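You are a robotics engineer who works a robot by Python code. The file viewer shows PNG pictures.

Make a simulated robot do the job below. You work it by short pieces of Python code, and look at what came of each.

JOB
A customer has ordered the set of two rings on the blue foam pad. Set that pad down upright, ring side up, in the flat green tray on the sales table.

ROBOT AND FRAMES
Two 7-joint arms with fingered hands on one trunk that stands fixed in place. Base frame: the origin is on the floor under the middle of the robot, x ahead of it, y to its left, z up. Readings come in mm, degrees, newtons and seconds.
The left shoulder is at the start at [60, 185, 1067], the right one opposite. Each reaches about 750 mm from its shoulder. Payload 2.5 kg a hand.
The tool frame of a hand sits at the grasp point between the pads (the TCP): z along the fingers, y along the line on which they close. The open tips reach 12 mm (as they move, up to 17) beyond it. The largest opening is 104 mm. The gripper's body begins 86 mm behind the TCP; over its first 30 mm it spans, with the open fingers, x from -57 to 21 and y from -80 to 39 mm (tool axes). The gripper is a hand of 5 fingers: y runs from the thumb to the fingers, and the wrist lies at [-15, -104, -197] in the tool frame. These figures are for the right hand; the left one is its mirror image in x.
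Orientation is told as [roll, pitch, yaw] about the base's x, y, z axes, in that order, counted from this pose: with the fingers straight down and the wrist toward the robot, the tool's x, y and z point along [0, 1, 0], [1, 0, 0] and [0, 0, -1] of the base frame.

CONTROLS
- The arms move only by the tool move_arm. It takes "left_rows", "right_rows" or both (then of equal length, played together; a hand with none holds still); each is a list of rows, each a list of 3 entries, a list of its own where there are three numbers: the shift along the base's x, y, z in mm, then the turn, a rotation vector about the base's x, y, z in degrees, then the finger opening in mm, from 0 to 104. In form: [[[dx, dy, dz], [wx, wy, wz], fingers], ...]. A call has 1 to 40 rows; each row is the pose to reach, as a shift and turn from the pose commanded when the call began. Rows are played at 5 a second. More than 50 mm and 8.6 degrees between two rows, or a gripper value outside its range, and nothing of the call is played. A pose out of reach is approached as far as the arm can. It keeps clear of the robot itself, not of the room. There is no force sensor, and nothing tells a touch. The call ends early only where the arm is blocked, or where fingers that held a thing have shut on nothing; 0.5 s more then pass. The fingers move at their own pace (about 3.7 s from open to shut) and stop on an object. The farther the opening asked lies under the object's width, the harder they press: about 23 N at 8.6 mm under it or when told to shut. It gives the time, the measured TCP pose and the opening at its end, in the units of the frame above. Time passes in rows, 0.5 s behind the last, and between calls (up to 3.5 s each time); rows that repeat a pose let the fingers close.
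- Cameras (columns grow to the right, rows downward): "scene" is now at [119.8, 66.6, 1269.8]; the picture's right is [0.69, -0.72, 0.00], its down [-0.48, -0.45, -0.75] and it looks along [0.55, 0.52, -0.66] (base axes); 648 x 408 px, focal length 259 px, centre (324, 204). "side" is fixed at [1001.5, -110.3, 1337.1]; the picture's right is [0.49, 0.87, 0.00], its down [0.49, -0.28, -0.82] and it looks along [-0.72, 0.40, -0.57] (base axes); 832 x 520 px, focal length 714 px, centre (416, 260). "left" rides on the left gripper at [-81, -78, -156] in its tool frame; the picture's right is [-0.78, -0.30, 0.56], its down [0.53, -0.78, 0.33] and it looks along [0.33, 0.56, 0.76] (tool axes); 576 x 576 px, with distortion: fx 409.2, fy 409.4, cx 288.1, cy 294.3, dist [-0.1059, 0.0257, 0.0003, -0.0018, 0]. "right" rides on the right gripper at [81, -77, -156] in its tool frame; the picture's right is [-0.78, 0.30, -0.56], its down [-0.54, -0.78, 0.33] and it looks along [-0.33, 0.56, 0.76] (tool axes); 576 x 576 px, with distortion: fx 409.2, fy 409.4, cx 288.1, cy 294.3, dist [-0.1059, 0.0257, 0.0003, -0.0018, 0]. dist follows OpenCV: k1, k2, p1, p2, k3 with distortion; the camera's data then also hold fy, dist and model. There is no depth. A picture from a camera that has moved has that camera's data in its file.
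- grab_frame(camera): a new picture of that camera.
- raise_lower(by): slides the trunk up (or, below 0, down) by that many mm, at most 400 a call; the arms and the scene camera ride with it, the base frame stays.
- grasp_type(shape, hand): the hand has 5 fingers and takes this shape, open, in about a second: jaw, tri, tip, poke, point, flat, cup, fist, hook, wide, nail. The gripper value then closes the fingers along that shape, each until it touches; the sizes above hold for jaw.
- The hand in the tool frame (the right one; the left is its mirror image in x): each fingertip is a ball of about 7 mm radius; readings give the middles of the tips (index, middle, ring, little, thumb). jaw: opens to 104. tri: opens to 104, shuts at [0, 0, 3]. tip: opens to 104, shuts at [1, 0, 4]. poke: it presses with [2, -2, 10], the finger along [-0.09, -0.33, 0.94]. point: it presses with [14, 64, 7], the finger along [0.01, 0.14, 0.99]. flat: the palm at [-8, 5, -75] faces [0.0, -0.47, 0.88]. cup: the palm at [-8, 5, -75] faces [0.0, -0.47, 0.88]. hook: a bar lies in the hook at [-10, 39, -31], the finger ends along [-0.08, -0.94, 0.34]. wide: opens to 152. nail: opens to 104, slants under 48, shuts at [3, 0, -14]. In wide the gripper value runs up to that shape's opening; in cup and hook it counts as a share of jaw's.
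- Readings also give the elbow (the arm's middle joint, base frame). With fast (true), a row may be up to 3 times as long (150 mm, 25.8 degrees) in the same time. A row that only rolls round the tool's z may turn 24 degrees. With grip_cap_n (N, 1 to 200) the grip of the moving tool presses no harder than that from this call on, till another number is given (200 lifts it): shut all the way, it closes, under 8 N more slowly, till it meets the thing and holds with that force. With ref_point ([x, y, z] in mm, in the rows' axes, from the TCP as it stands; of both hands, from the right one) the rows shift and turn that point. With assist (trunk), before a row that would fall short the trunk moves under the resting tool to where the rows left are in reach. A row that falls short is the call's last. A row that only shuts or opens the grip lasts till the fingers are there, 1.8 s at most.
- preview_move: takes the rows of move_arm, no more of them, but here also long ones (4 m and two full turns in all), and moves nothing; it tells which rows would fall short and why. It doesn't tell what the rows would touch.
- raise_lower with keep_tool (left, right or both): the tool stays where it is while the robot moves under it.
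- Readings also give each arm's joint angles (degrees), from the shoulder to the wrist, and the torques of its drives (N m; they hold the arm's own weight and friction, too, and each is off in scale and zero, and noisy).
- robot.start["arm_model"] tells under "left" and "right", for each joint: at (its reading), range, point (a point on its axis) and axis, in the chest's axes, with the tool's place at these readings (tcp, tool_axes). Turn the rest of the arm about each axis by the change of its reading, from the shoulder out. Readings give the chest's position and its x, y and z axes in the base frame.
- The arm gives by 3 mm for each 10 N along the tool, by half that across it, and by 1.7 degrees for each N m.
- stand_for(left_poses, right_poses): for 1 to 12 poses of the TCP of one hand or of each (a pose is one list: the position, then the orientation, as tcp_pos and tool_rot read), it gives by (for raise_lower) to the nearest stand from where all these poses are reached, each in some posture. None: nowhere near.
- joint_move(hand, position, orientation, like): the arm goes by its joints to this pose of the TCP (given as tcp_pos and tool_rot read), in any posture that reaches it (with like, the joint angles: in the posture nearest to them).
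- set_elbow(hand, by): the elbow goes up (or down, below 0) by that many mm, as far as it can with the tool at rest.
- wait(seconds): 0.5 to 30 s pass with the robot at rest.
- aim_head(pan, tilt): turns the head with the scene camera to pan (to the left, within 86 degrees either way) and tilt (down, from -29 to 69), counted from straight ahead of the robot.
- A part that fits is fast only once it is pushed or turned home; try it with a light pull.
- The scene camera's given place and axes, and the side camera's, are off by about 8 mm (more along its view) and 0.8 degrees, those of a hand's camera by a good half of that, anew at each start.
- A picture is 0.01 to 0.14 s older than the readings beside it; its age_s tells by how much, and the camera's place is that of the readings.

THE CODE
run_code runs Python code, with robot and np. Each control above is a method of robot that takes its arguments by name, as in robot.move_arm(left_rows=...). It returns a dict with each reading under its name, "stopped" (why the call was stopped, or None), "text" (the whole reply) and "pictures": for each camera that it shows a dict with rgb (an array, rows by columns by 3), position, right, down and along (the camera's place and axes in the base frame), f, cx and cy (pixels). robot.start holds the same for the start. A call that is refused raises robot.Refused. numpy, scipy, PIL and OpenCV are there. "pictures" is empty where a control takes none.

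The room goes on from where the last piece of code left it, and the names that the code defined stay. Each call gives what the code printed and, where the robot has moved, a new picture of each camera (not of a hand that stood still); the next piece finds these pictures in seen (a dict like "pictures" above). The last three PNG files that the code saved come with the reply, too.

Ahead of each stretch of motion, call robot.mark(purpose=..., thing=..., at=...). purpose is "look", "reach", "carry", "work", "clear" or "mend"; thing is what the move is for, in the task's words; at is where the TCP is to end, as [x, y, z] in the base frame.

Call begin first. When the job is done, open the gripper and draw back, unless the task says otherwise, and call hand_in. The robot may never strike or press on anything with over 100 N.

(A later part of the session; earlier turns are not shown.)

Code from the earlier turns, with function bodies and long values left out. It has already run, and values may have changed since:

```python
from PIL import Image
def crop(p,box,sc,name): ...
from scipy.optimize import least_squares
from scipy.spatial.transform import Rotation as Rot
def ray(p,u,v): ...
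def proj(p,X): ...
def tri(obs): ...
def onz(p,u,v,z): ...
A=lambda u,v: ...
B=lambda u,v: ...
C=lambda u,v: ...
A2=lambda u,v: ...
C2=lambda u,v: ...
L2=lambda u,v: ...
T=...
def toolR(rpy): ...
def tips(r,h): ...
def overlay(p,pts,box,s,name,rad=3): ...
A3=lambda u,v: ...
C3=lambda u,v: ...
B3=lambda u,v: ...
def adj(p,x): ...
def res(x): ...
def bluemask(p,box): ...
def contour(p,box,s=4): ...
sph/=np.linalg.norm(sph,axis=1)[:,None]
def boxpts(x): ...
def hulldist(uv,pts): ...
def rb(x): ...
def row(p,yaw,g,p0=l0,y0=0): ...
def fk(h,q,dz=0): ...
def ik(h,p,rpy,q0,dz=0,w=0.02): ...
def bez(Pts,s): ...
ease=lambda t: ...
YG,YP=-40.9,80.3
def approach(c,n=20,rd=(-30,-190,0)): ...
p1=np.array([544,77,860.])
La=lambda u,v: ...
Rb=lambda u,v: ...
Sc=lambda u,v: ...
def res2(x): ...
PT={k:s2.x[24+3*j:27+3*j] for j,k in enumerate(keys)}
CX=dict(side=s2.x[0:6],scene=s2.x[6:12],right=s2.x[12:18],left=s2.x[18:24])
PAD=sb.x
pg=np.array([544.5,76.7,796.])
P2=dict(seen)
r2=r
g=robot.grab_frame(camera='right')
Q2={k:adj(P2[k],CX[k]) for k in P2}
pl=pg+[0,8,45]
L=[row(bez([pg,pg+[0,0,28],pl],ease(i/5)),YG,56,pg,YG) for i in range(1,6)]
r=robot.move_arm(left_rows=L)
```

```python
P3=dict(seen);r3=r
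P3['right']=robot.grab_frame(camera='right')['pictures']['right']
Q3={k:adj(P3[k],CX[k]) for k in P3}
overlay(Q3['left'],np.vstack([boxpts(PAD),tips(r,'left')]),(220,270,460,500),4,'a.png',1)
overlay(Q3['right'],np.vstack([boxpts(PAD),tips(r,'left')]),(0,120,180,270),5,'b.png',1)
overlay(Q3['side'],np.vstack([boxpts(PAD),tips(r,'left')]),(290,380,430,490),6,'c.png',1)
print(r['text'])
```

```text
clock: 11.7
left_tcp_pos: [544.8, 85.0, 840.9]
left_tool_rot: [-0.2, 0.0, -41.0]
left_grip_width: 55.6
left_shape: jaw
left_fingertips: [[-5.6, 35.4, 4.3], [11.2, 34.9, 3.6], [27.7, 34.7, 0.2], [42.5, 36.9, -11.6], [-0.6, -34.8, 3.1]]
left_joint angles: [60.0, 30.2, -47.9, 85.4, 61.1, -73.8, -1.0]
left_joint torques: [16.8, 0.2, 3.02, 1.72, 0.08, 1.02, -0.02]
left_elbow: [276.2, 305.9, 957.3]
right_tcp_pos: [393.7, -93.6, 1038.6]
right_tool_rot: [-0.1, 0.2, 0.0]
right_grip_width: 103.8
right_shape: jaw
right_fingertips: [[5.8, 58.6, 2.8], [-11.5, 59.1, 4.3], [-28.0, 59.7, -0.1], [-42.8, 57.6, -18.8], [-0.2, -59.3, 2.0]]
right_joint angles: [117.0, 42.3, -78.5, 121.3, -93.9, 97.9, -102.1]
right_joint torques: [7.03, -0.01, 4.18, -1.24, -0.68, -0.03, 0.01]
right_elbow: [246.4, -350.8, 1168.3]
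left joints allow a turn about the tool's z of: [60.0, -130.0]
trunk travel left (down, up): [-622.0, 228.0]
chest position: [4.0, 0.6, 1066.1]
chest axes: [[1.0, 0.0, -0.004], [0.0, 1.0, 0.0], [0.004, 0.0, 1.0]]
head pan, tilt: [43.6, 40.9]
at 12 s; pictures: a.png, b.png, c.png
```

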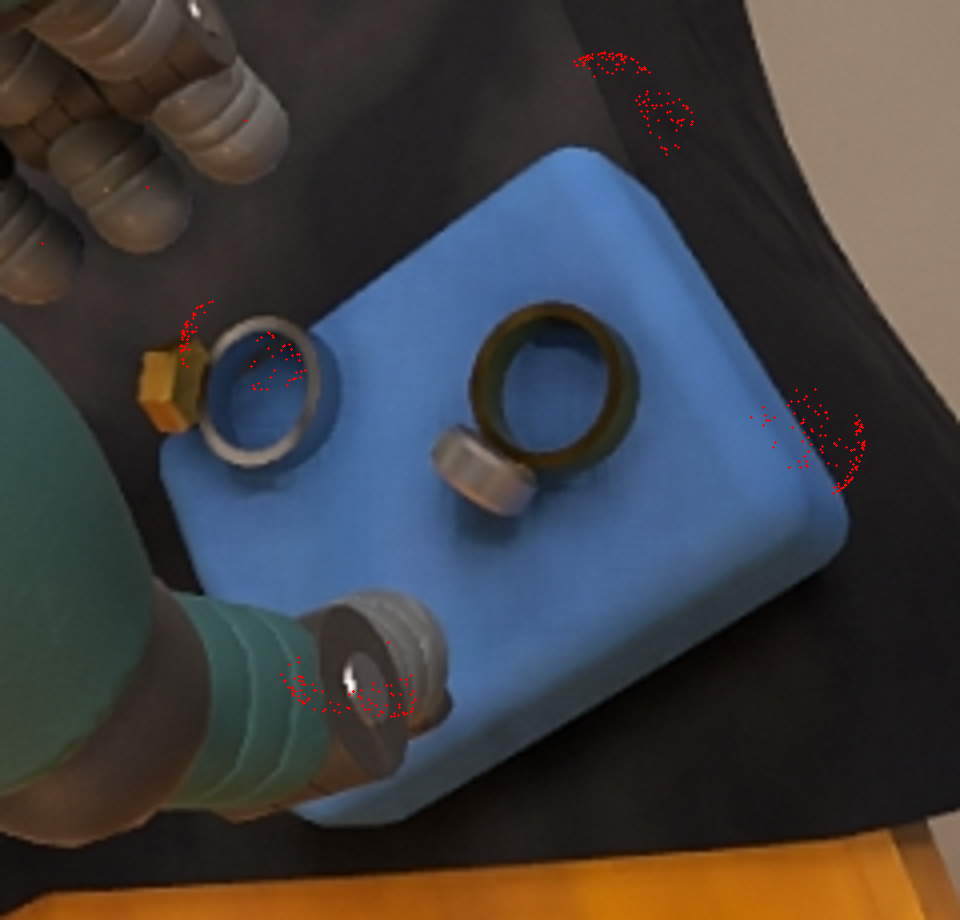

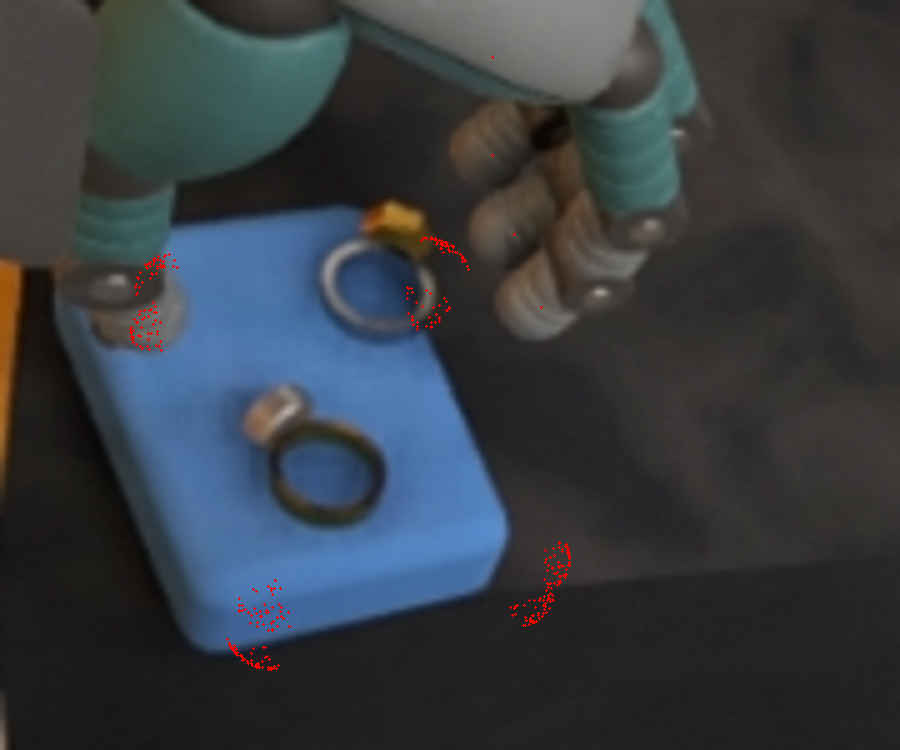

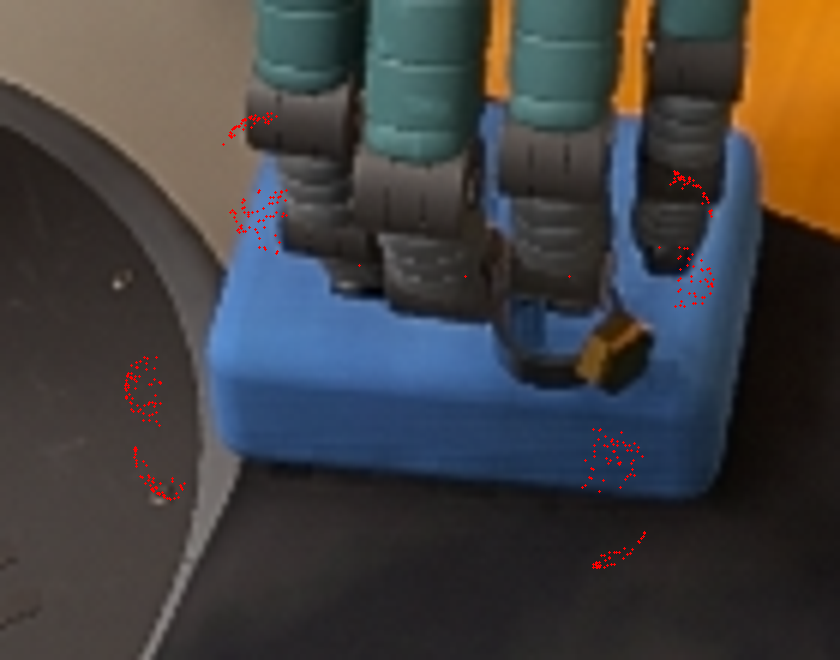

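```python
P4={c:robot.grab_frame(camera=c)['pictures'][c] for c in ('left','right','side','scene')}
Q4={k:adj(P4[k],CX[k]) for k in P4}
crop(P4['left'],(220,270,460,500),4,'a.png')
crop(P4['right'],(0,120,180,270),5,'b.png')
crop(P4['scene'],(410,235,510,315),10,'c.png')
La=lambda u,v:(Q3['left'],220+u/4,270+v/4)
Rb=lambda u,v:(Q3['right'],u/5,120+v/5)
Sc=lambda u,v:(Q3['side'],290+u/6,380+v/6)
E=[(Q3['left'],np.array([La(*q)[1:] for q in [(340,308),(450,225),(540,158),(580,148),(655,195),(740,335),(830,480),(845,540),(700,640),(500,758),(385,822),(320,823),(195,580),(161,470)]])),
   (Q3['right'],np.array([Rb(*q)[1:] for q in [(200,224),(330,207),(450,385),(495,490),(508,540),(485,590),(350,625),(215,652),(160,580),(110,455),(57,320)]])),
   (Q3['side'],np.array([Sc(*q)[1:] for q in [(250,200),(225,290),(209,360),(230,450),(400,473),(600,493),(700,493),(735,370),(760,220),(745,140),(625,116),(495,104)]]))]
sb=least_squares(lambda x:np.concatenate([hulldist(proj(c,boxpts(x)),e) for c,e in E]+[[(x[2]-771)/3]]),PAD,diff_step=1e-4);PAD3=sb.x;print(PAD3.round(1),np.abs(sb.fun).max())
def inpad(X,P): return (Rot.from_euler('z',-P[3],degrees=True).apply(X-P[:3])).round(1)
for n,o in dict(ring1=[La(545,387),Rb(327,467)],ring2=[La(260,392),Rb(378,285)],gold=[La(174,385),Rb(397,226),Sc(616,355)],silver=[La(484,470),Rb(277,415)]).items():
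    X,e=tri(o);print(n,X,e,inpad(X,PAD3),'before',inpad(PT[n],PAD))
print(inpad(tips(r2,'left'),PAD))
```

```text
[541.4  91.  778.9  53.8  73.3  52.1  17.1  -4.9] 2.6346960544354183
ring1 [528.7  74.4 805.4] [0.3, 0.3] [-20.9   0.4  26.5] before [-18.8  12.2  35.5]
ring2 [571.1  90.8 805.7] [0.1, 0.1] [ 17.4 -24.1  26.8] before [ 18.8 -11.9  35.8]
gold [582.5  94.5 810.5] [0.5, 0.3, 0.8] [ 27.1 -31.1  31.6] before [ 30.4 -19.1  38.4]
silver [531.2  87.4 807.7] [0.3, 0.3] [-8.9  6.1 28.8] before [-6.3 17.2 37.5]
[[ -5.8 -36.1  19.7]
 [ 10.9 -34.9  20.8]
 [ 27.8 -35.6  23.7]
 [ 43.2 -33.5  35. ]
 [ -0.3  35.9  21.3]]
at 12 s; pictures: a.png, b.png, c.png
```

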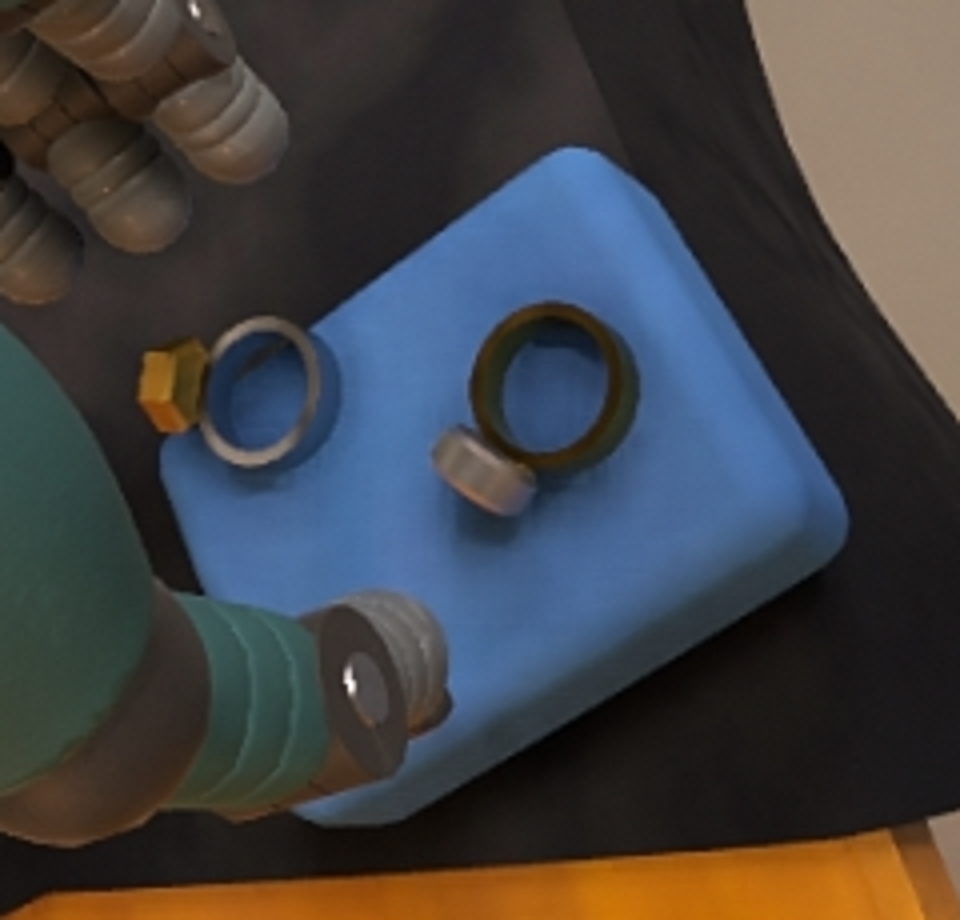

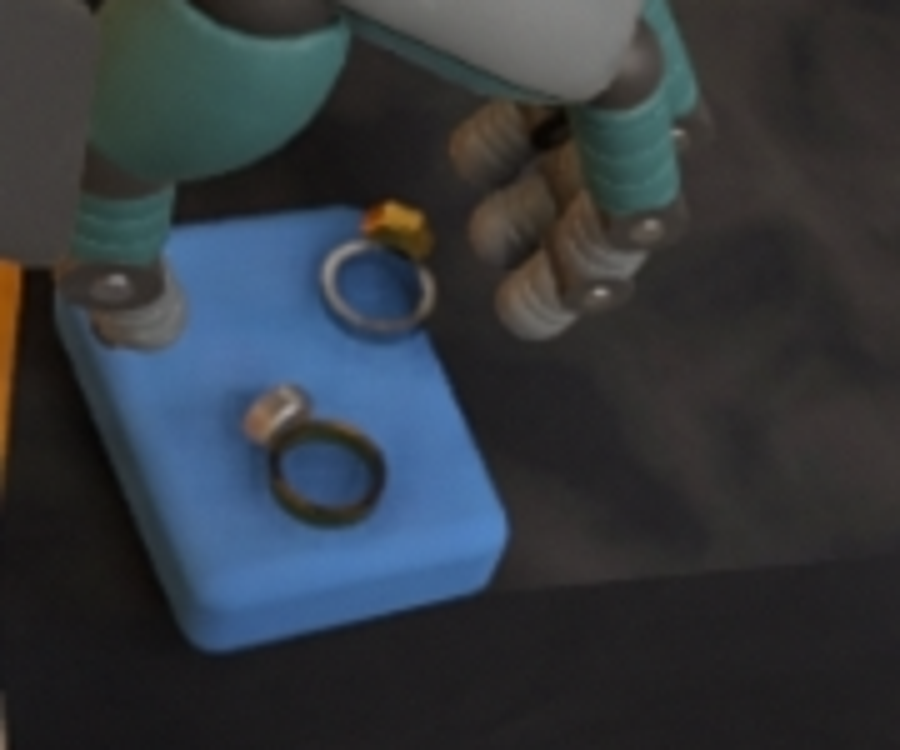

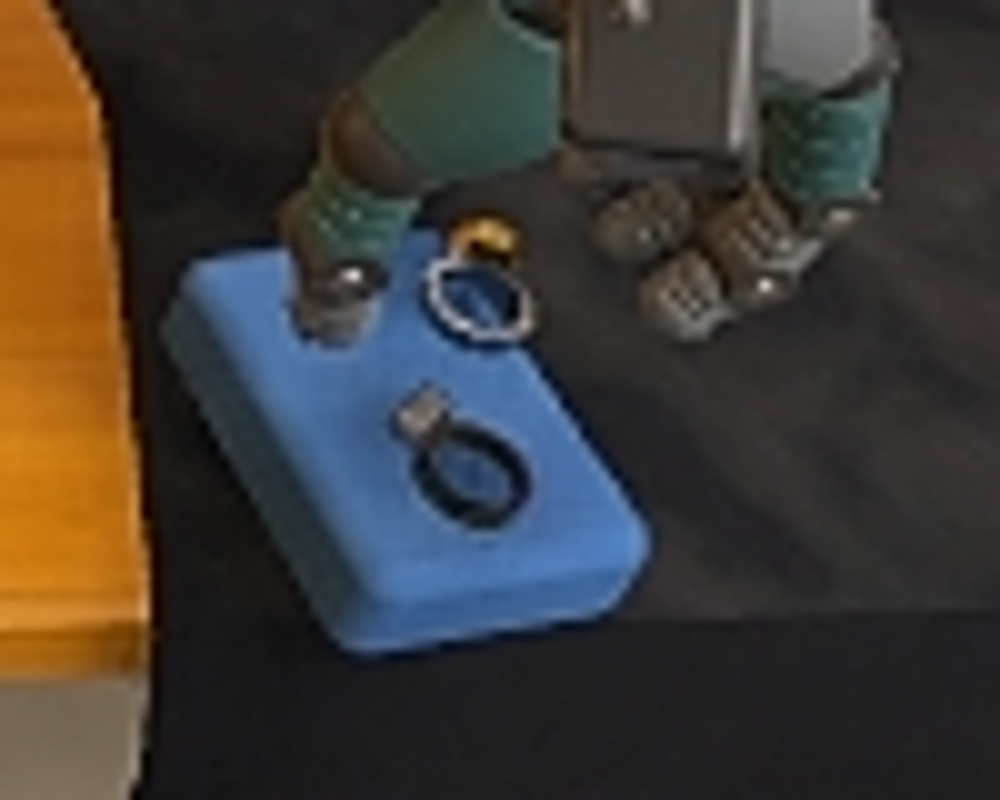

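```python
for rad in (4,6,8):
    f=lambda x:np.r_[x,rad]
    sb=least_squares(lambda x:np.concatenate([hulldist(proj(c,boxpts(f(x))),e) for c,e in E]+[[(x[2]-771)/3]]),np.r_[541,91,771,54,84,65,30.],diff_step=1e-4);print(f(sb.x).round(1),np.abs(sb.fun).max(),sb.cost)
    if rad==6: PAD3=f(sb.x)
G={c:robot.grab_frame(camera=c) for c in ('left','right','side')}
P5={c:G[c]['pictures'][c] for c in G};print([P5[c]['age_s'] for c in P5],[P4[c]['age_s'] for c in P5],[P3[c]['age_s'] for c in P5],G['left'].keys())
def strip(c,box,s,Ps,name):
    ims=[np.array(Image.fromarray(P[c]['rgb']).crop(box).resize(((box[2]-box[0])*s,(box[3]-box[1])*s),Image.BICUBIC)) for P in Ps]
    Image.fromarray(np.hstack(ims)).save(name)
strip('left',(245,335,320,405),6,[P3,P4,P5],'a.png')
strip('right',(50,150,100,200),9,[P3,P4,P5],'b.png')
strip('side',(360,415,410,465),9,[P3,P4,P5],'c.png')
```

```text
[541.4  91.  773.7  53.9  83.2  62.2  28.6   4. ] 1.7026809015472963 10.297899620213151
[541.6  91.  773.3  53.5  84.3  63.6  29.3   6. ] 1.6221578110051098 7.164277959365958
[541.7  91.  772.7  53.4  85.4  64.8  30.5   8. ] 1.5784007231949602 7.411410844715242
[0.048, 0.017, 0.104] [0.048, 0.017, 0.104] [0.048, 0.017, 0.104] dict_keys(['stopped', 'text', 'taken', 'pictures'])
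at 12 s; pictures: a.png, b.png, c.png
```

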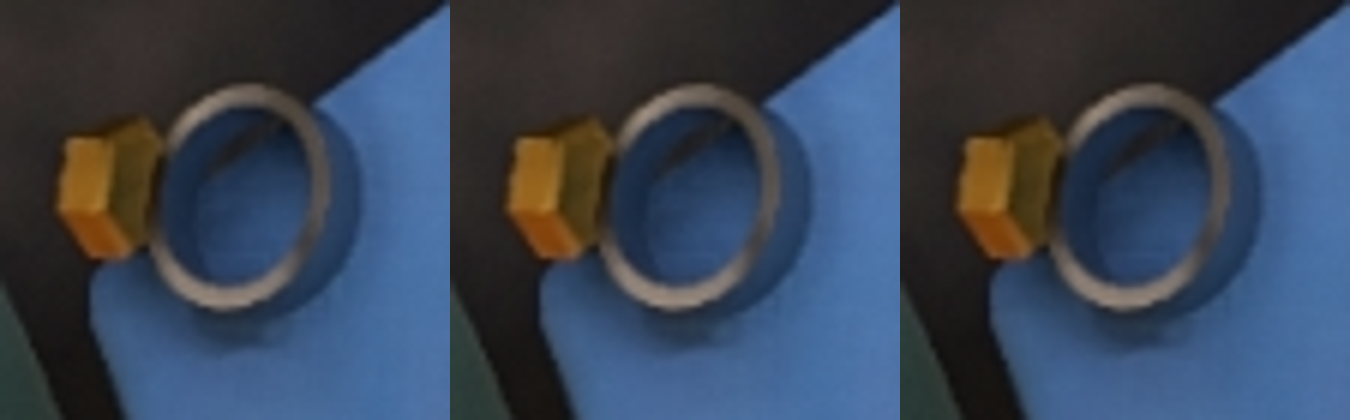

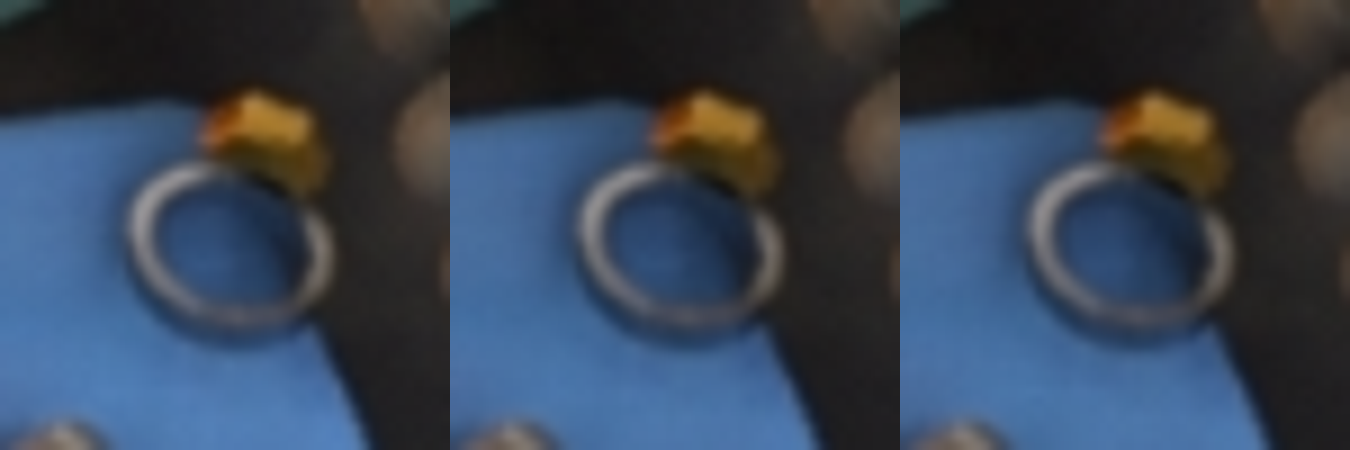

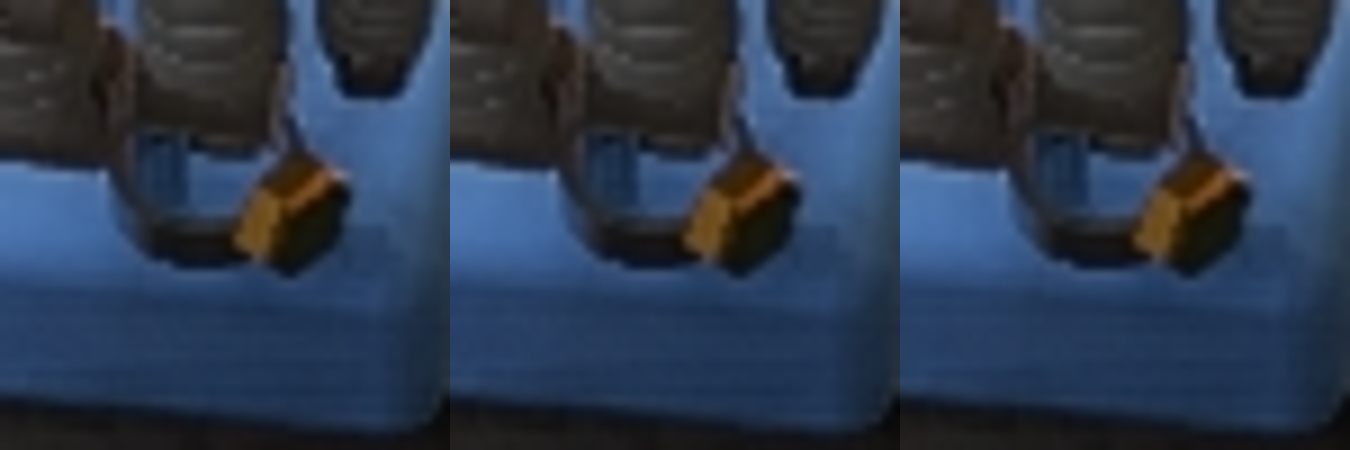

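```python
PAD3=np.array([541.6,91,772.5,53.5,85,64.5,30,7.])
Lg=lambda u,v:(180+u/4,240+v/4)
E2=[(Q2['left'],np.array([Lg(*q) for q in [(260,357),(360,282),(470,199),(550,141),(595,123),(700,190),(780,340),(860,485),(877,545),(800,615),(650,700),(310,685),(268,585)]])),
    (Q2['right'],np.array([Rb(*q)[1:] for q in [(465,320),(490,395),(535,500),(552,565),(530,622),(400,650),(285,671),(235,600),(205,515)]])),
    (Q2['side'],np.array([Sc(*q)[1:] for q in [(225,155),(185,255),(140,365),(160,468),(230,483),(285,490),(500,526),(625,538),(660,490),(605,170)]]))]
def defpts(x):
    cx,cy,cz,yaw,roll,Wt,Wb,Wx=x;r=7
    s=np.sign(sph);W=np.where(s[:,2]>0,Wt,Wb)+Wx*s[:,0]
    p=s*(np.stack([np.full(len(s),85.),W,np.full(len(s),30.)],1)/2-r)+r*sph
    return Rot.from_euler('xz',[roll,yaw],degrees=True).apply(p)+[cx,cy,cz]
s3=least_squares(lambda x:np.concatenate([hulldist(proj(c,defpts(x)),e) for c,e in E2]),[545,77,787,50,.5,58,58,.5],diff_step=1e-4);print(s3.x.round(1),np.abs(s3.fun).max())
Rt=toolR(r3['left_tool_rot']);tp=np.array(r3['left_tcp_pos'])
for n,o in dict(idxDIP=[(Q3['left'],*Lg(360,135)),Rb(603,293)],idxPIP=[(Q3['left'],*Lg(240,30)),Rb(655,228)],thumbIP=[La(368,688),Rb(112,287)],idxtip=[La(240,133),Rb(534,305)],midtip=[La(142,203),Rb(505,232)],thumbtip=[La(395,645),Rb(148,315)]).items():
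    X,e=tri(o);print(n,((X-tp)@Rt).round(1),e)
overlay(Q2['left'],defpts(s3.x),(180,240,420,470),4,'a.png',1)
overlay(Q3['left'],boxpts(PAD3),(220,270,460,500),4,'b.png',1)
crop(P2['scene'],(410,235,510,315),10,'c.png')
```

```text
[545.3  73.5 776.7  52.7  -2.9  69.2  16.3   3.9] 13.94421403382482
idxDIP [-11.4  42.9  -9.4] [0.3, 0.3]
idxPIP [-12.7  46.6 -33.2] [0.3, 0.3]
thumbIP [ -7.6 -44.2 -17.5] [0.3, 0.3]
idxtip [-4.  34.7  5.2] [0.3, 0.3]
midtip [13.  33.9  4.6] [0.3, 0.3]
thumbtip [ -3.1 -36.5  -0.4] [0.1, 0.1]
at 12 s; pictures: a.png, b.png, c.png
```

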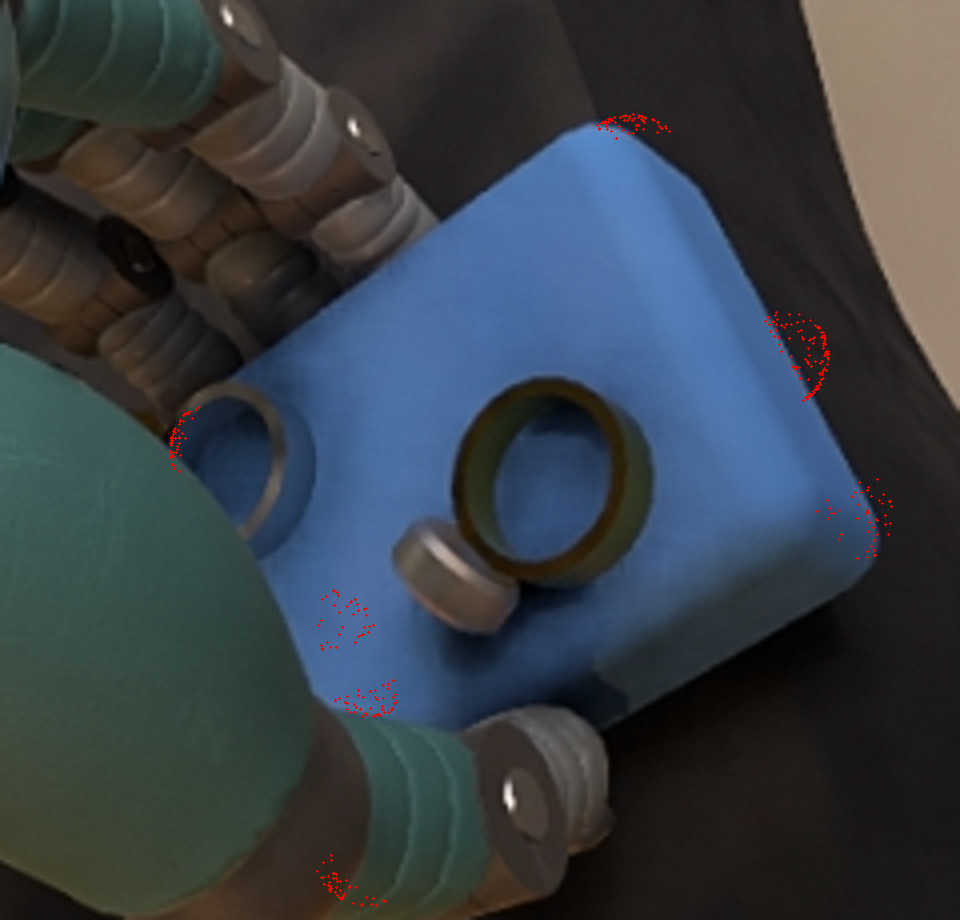

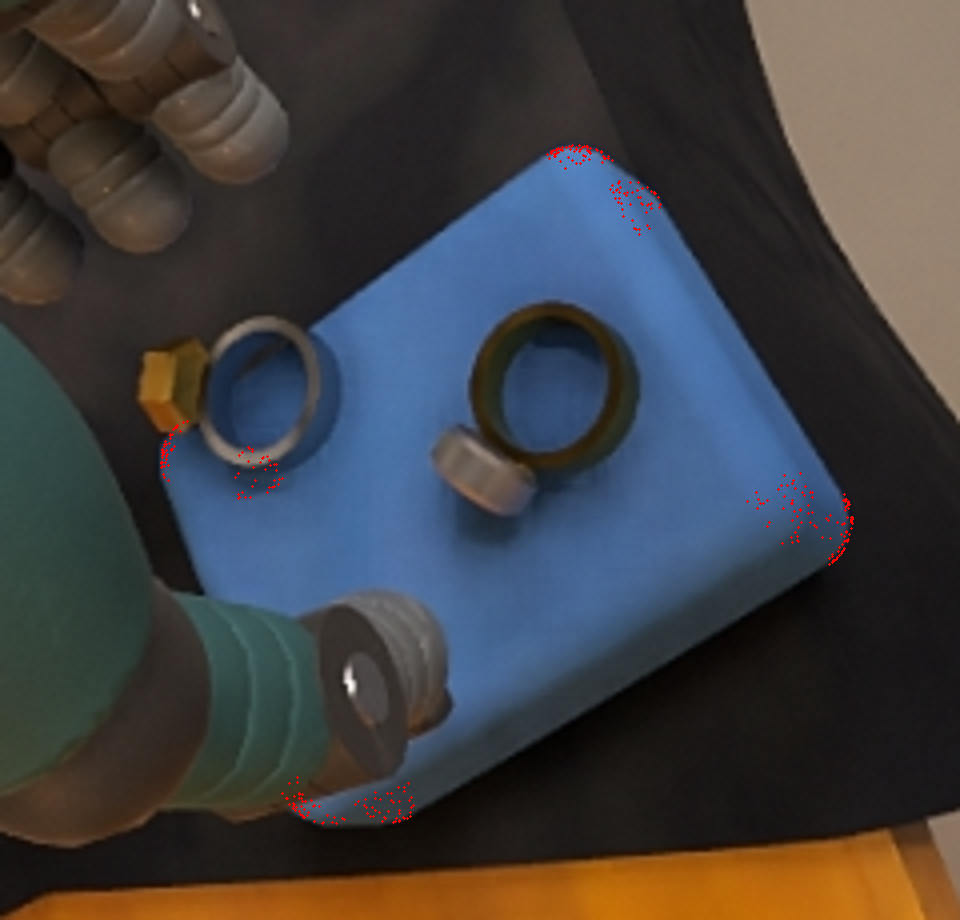

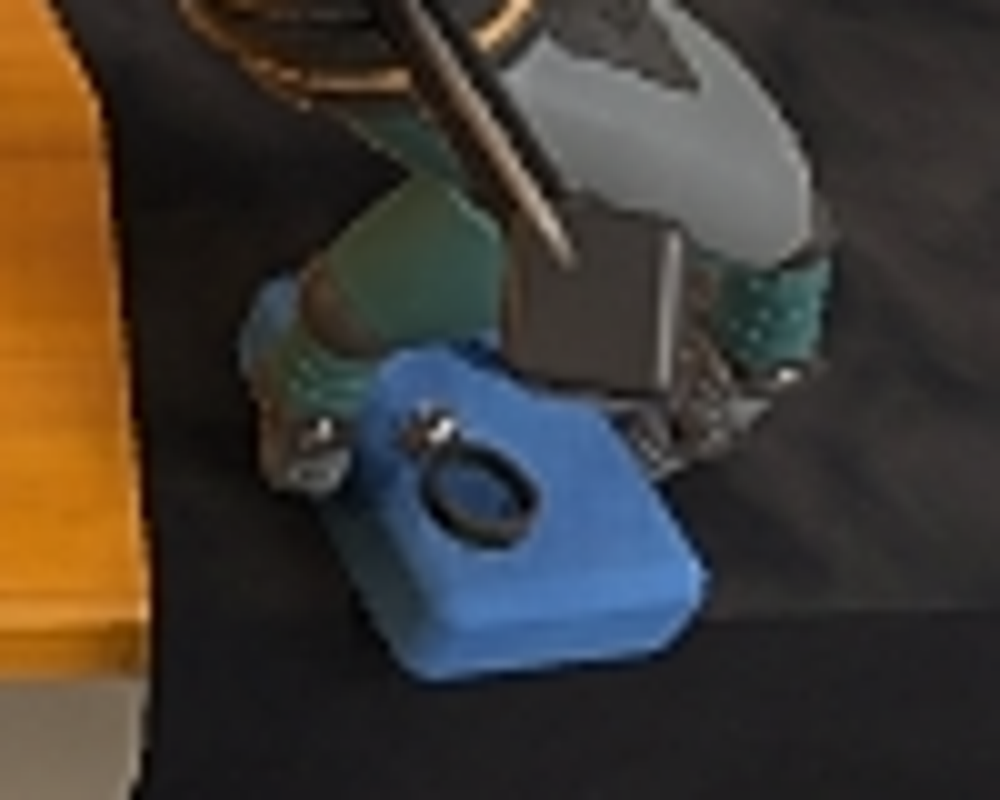

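```python
YG2=-36.5
pg2=np.array([541.6,90.4,786.7])
robot.mark(purpose="mend",thing="blue foam pad",at=[float(a) for a in pg2])
top=np.array([pg2[0],pg2[1],836.])
L=[row(pl+(top-pl)*i/5,YG+(YG2-YG)*i/5,92,pl,YG) for i in range(1,6)]
L+=[row(top+(pg2-top)*ease(i/7),YG2,92,pl,YG) for i in range(1,8)]
L+=[row(pg2,YG2,54,pl,YG)]*2
r=robot.move_arm(left_rows=L,grip_cap_n=8);r6=r
print(r['stopped'],r['clock'],r['left_tcp_pos'],r['left_tool_rot'],r['left_grip_width'],r['left_fingertips'])
P6={c:robot.grab_frame(camera=c)['pictures'][c] for c in ('left','right','side','scene')}
crop(P6['left'],(180,240,420,470),4,'a.png')
crop(P6['right'],(0,120,180,270),5,'b.png')
crop(P6['scene'],(410,235,510,315),10,'c.png')
```

```text
None 15.9 [541.9, 91.3, 786.6] [0.0, 0.1, -36.7] 56.9 [[-5.7, 35.7, 4.2], [11.0, 36.2, 4.7], [27.9, 36.4, 1.5], [41.9, 38.2, -11.2], [-0.8, -34.7, 3.0]]
at 16 s; pictures: scene, left, side, a.png, b.png, c.png
```

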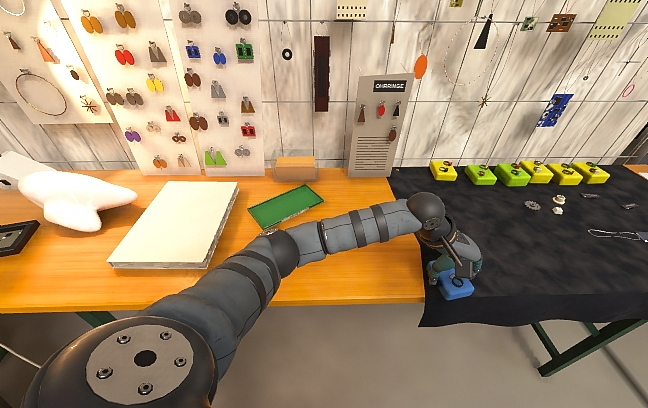

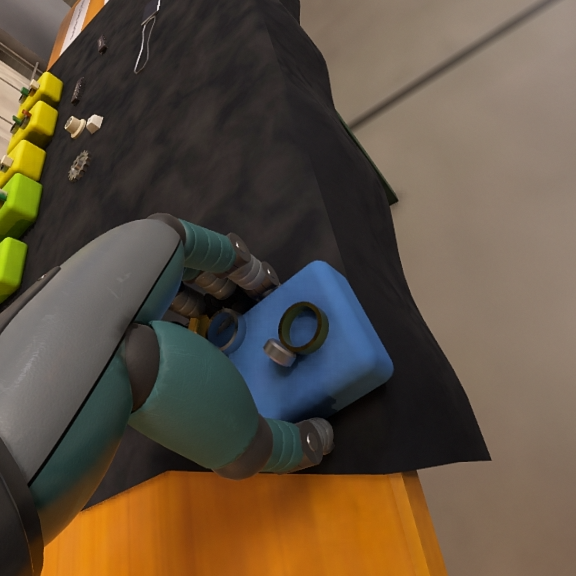

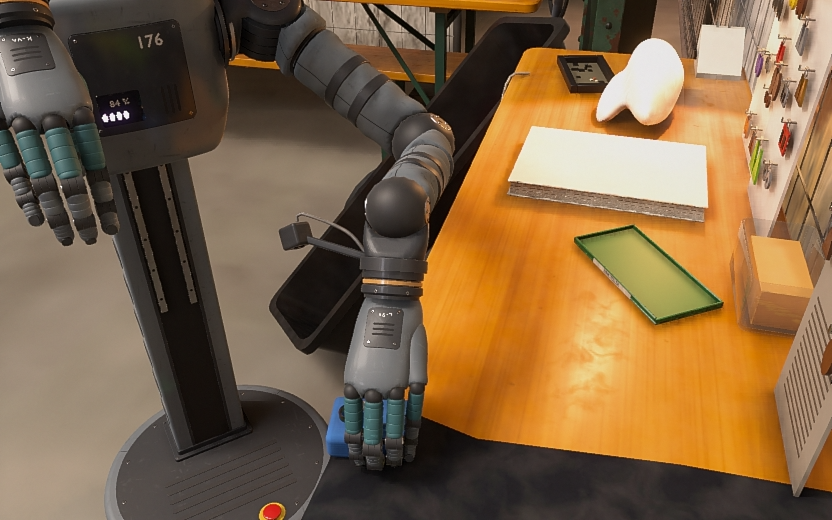

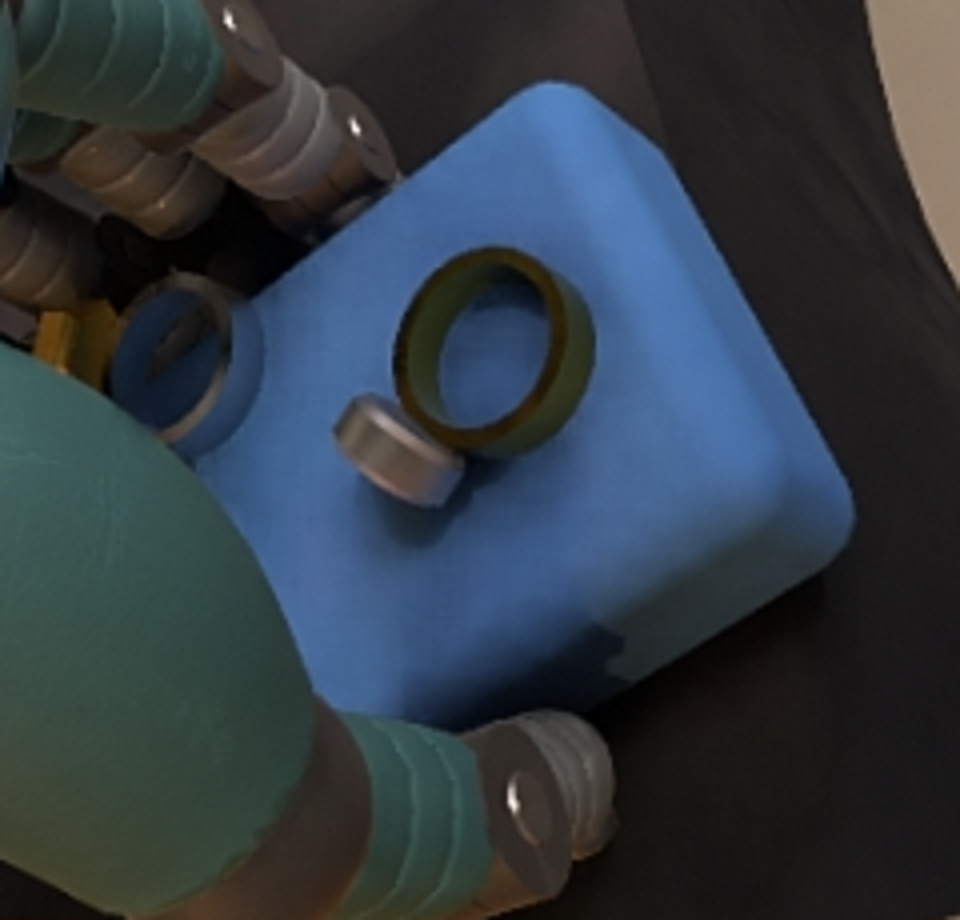

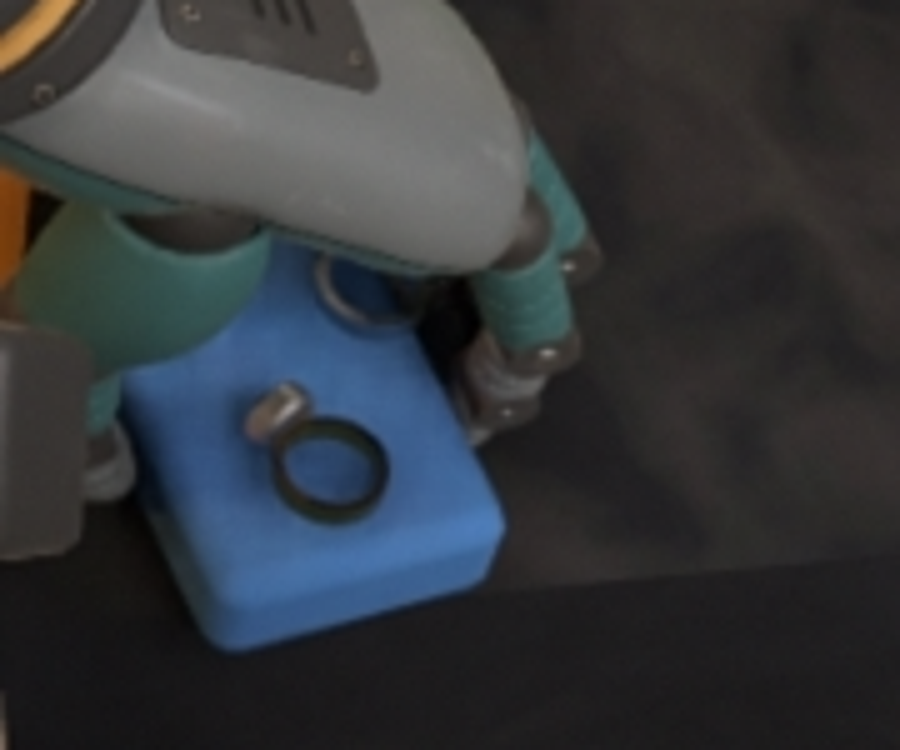

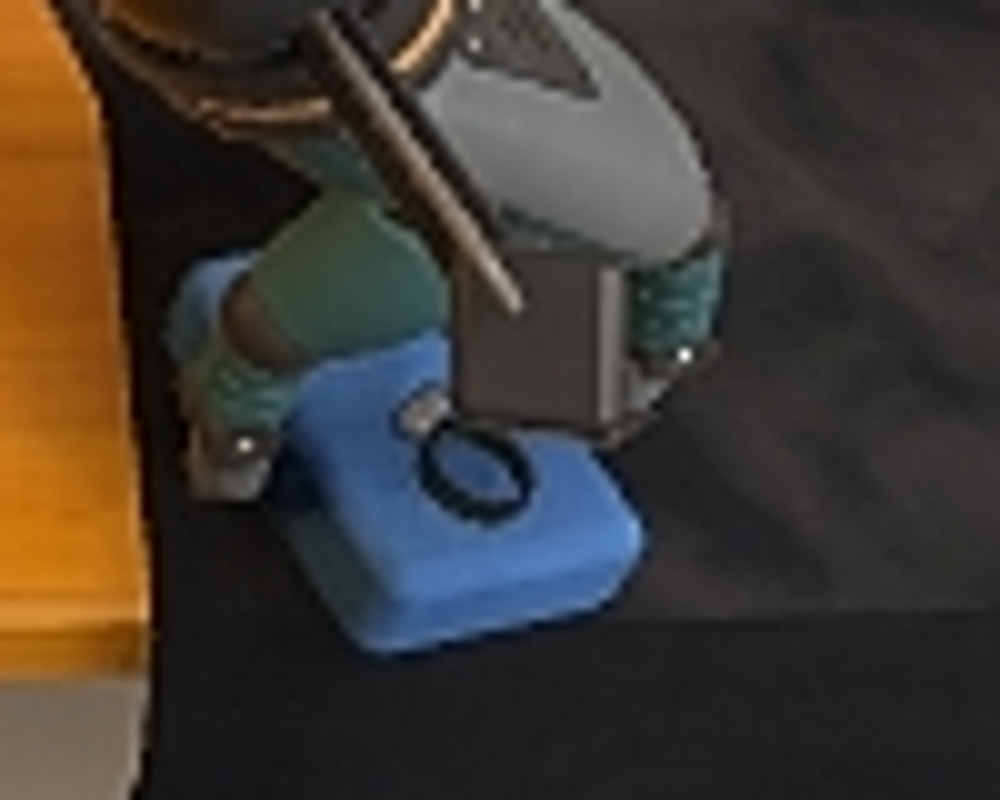

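```python
pl2=pg2+[-2,22,20]
robot.mark(purpose="carry",thing="blue foam pad",at=[float(a) for a in pl2])
L=[row(bez([pg2,pg2+[0,0,18],pl2],ease(i/7)),YG2,54,pg2,YG2) for i in range(1,8)]
r=robot.move_arm(left_rows=L);r7=r
print(r['stopped'],r['clock'],r['left_tcp_pos'],r['left_tool_rot'],r['left_grip_width'],r['left_fingertips'])
P7={c:robot.grab_frame(camera=c)['pictures'][c] for c in ('left','right','side','scene')}
strip('left',(180,240,420,470),3,[P6,P7],'a.png')
strip('side',(300,360,460,490),4,[P6,P7],'b.png')
strip('scene',(400,230,500,310),7,[P6,P7],'c.png')
```

```text
None 17.8 [539.4, 112.7, 807.6] [0.0, 0.1, -36.7] 53.9 [[-6.0, 34.6, 4.3], [11.4, 33.7, 3.7], [26.6, 35.1, 1.5], [43.4, 42.3, -12.3], [-1.0, -33.9, 2.7]]
at 18 s; pictures: scene, left, side, a.png, b.png, c.png
```

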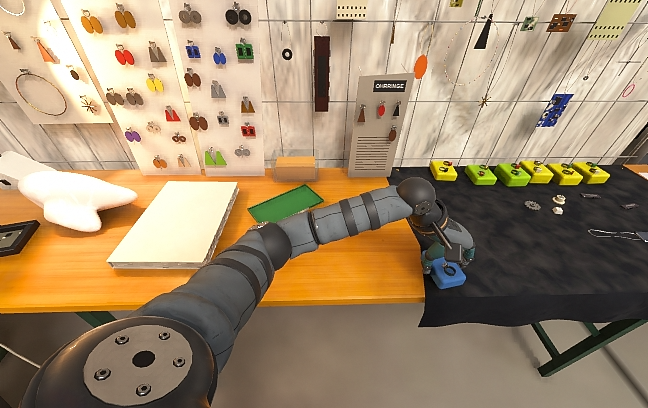

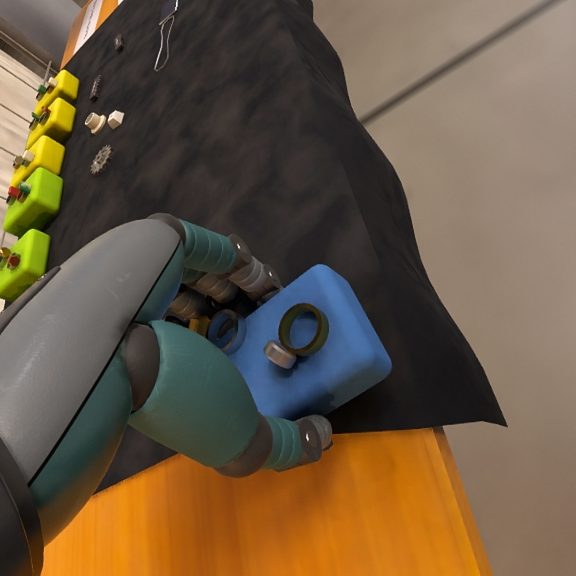

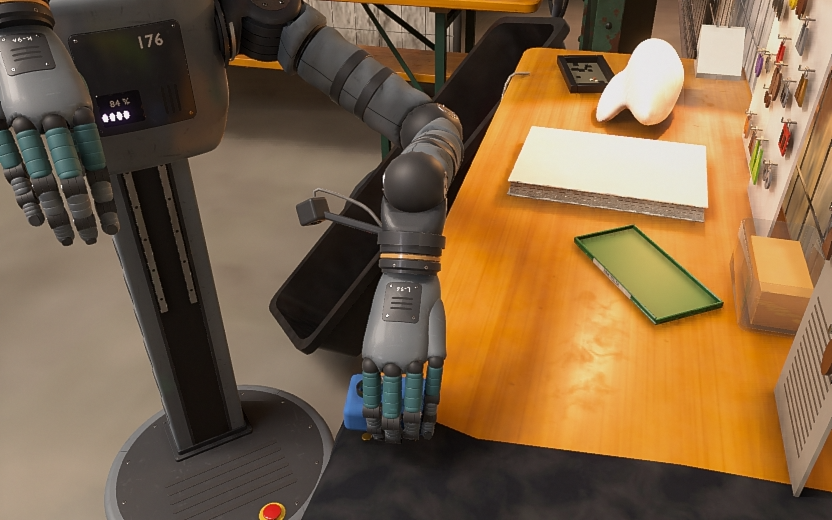

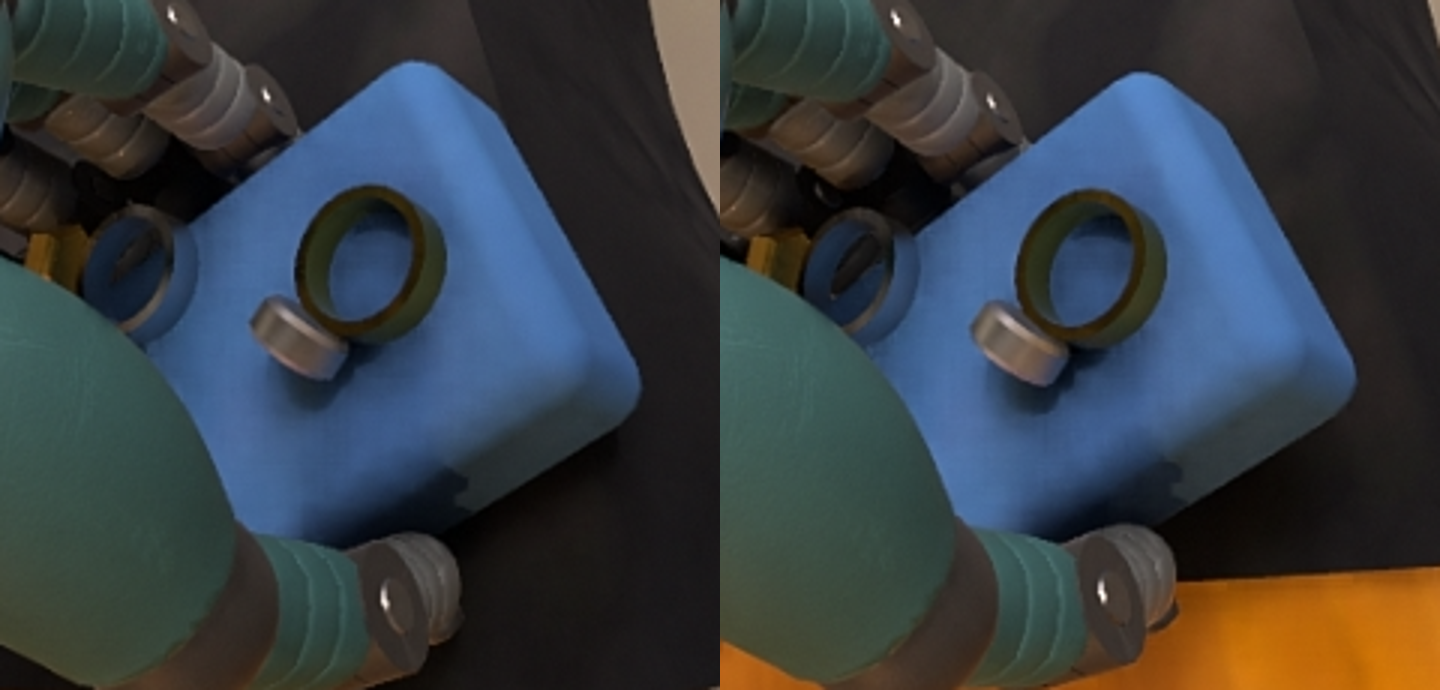

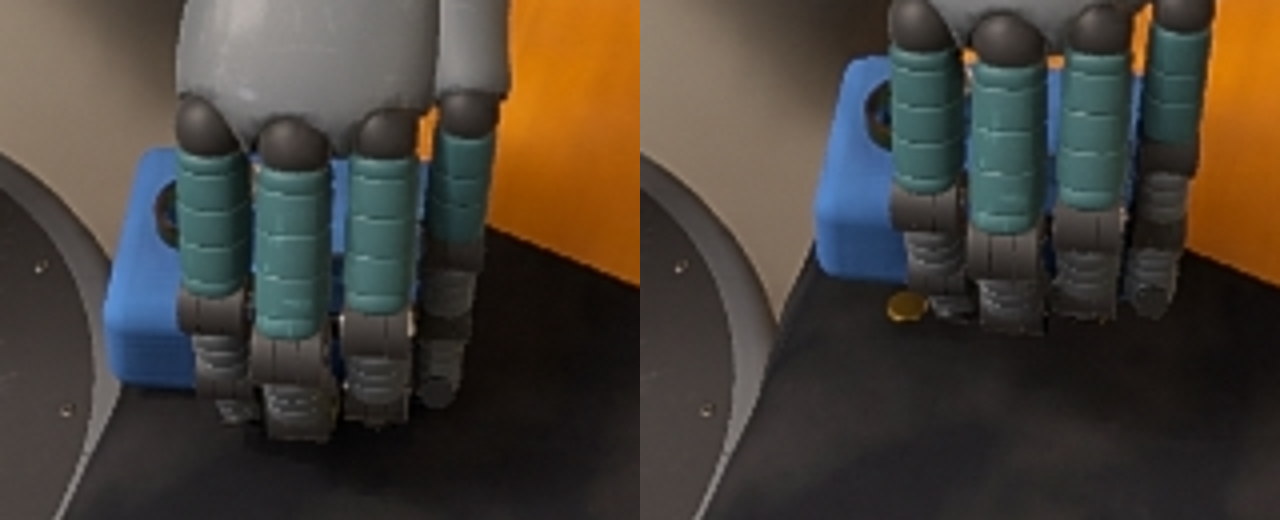

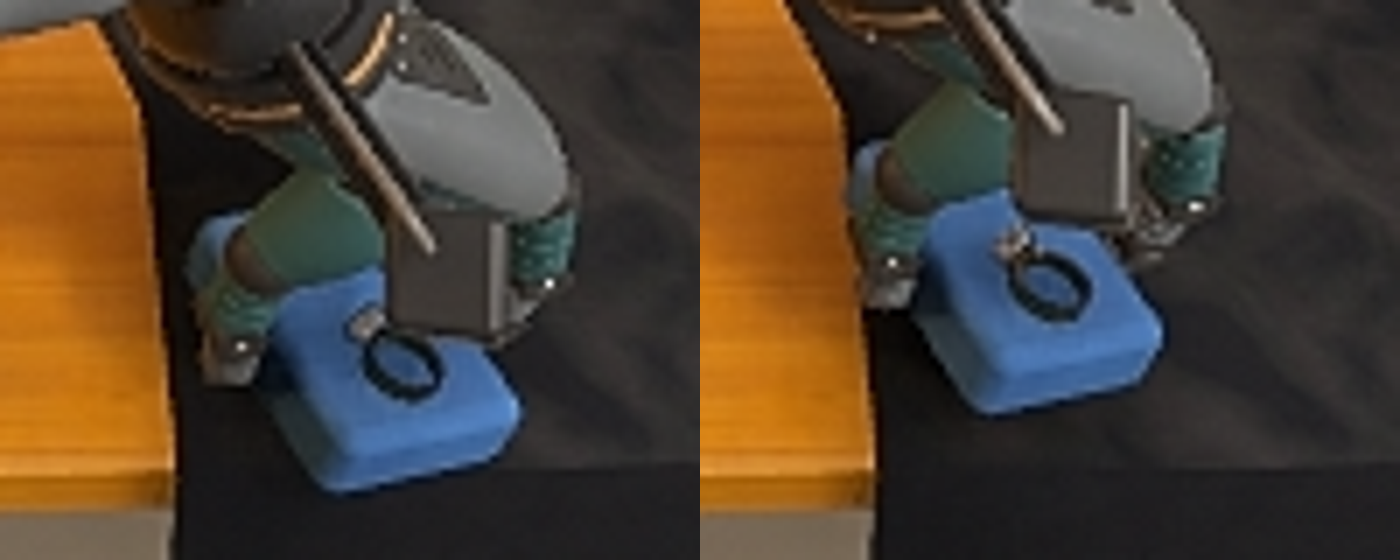

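```python
pt=np.array([462.5,536.5,802.])
robot.mark(purpose="carry",thing="blue foam pad to the flat green tray",at=[float(a) for a in pt])
n=21
v=np.minimum(np.minimum(np.arange(1,n+1),np.arange(n,0,-1))/5,1);ss=np.cumsum(v)/v.sum()
L=[]
for s in ss:
    p=pl2+(pt-pl2)*s;p[2]+=8*np.sin(np.pi*s)
    L.append(row(p,YG2+(YP-YG2)*s,54,pl2,YG2))
pv=robot.preview_move(left_rows=L)['text'];print(pv)
if pv.startswith('every'):
    r=robot.move_arm(left_rows=L);r8=r
    print(r['stopped'],r['clock'],r['left_tcp_pos'],r['left_tool_rot'],r['left_grip_width'],r['left_fingertips'],r['left_elbow'])
    P8={c:robot.grab_frame(camera=c)['pictures'][c] for c in ('left','side','scene')}
    strip('left',(180,240,420,470),3,[P7,P8],'a.png')
    crop(P8['side'],(560,190,740,340),6,'b.png')
    overlay(adj(P8['left'],CX['left']),np.array([PT[k] for k in T]),(0,0,576,576),2,'c.png')
```

```text
every row is in reach
left fingertips at the last pose, as now bent (base frame): [[474.0, 569.0, 798.0], [457.0, 572.0, 798.0], [442.0, 576.0, 801.0], [427.0, 585.0, 814.0], [458.0, 503.0, 799.0]]
None 22.5 [463.4, 537.1, 801.5] [-0.1, -0.1, 80.4] 54.8 [[-6.0, 34.6, 4.3], [11.4, 33.7, 3.7], [26.6, 35.1, 1.5], [43.4, 42.3, -12.3], [-0.1, -35.3, 3.7]] [173.4, 410.8, 971.7]
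at 22 s; pictures: scene, left, side, a.png, b.png, c.png
```

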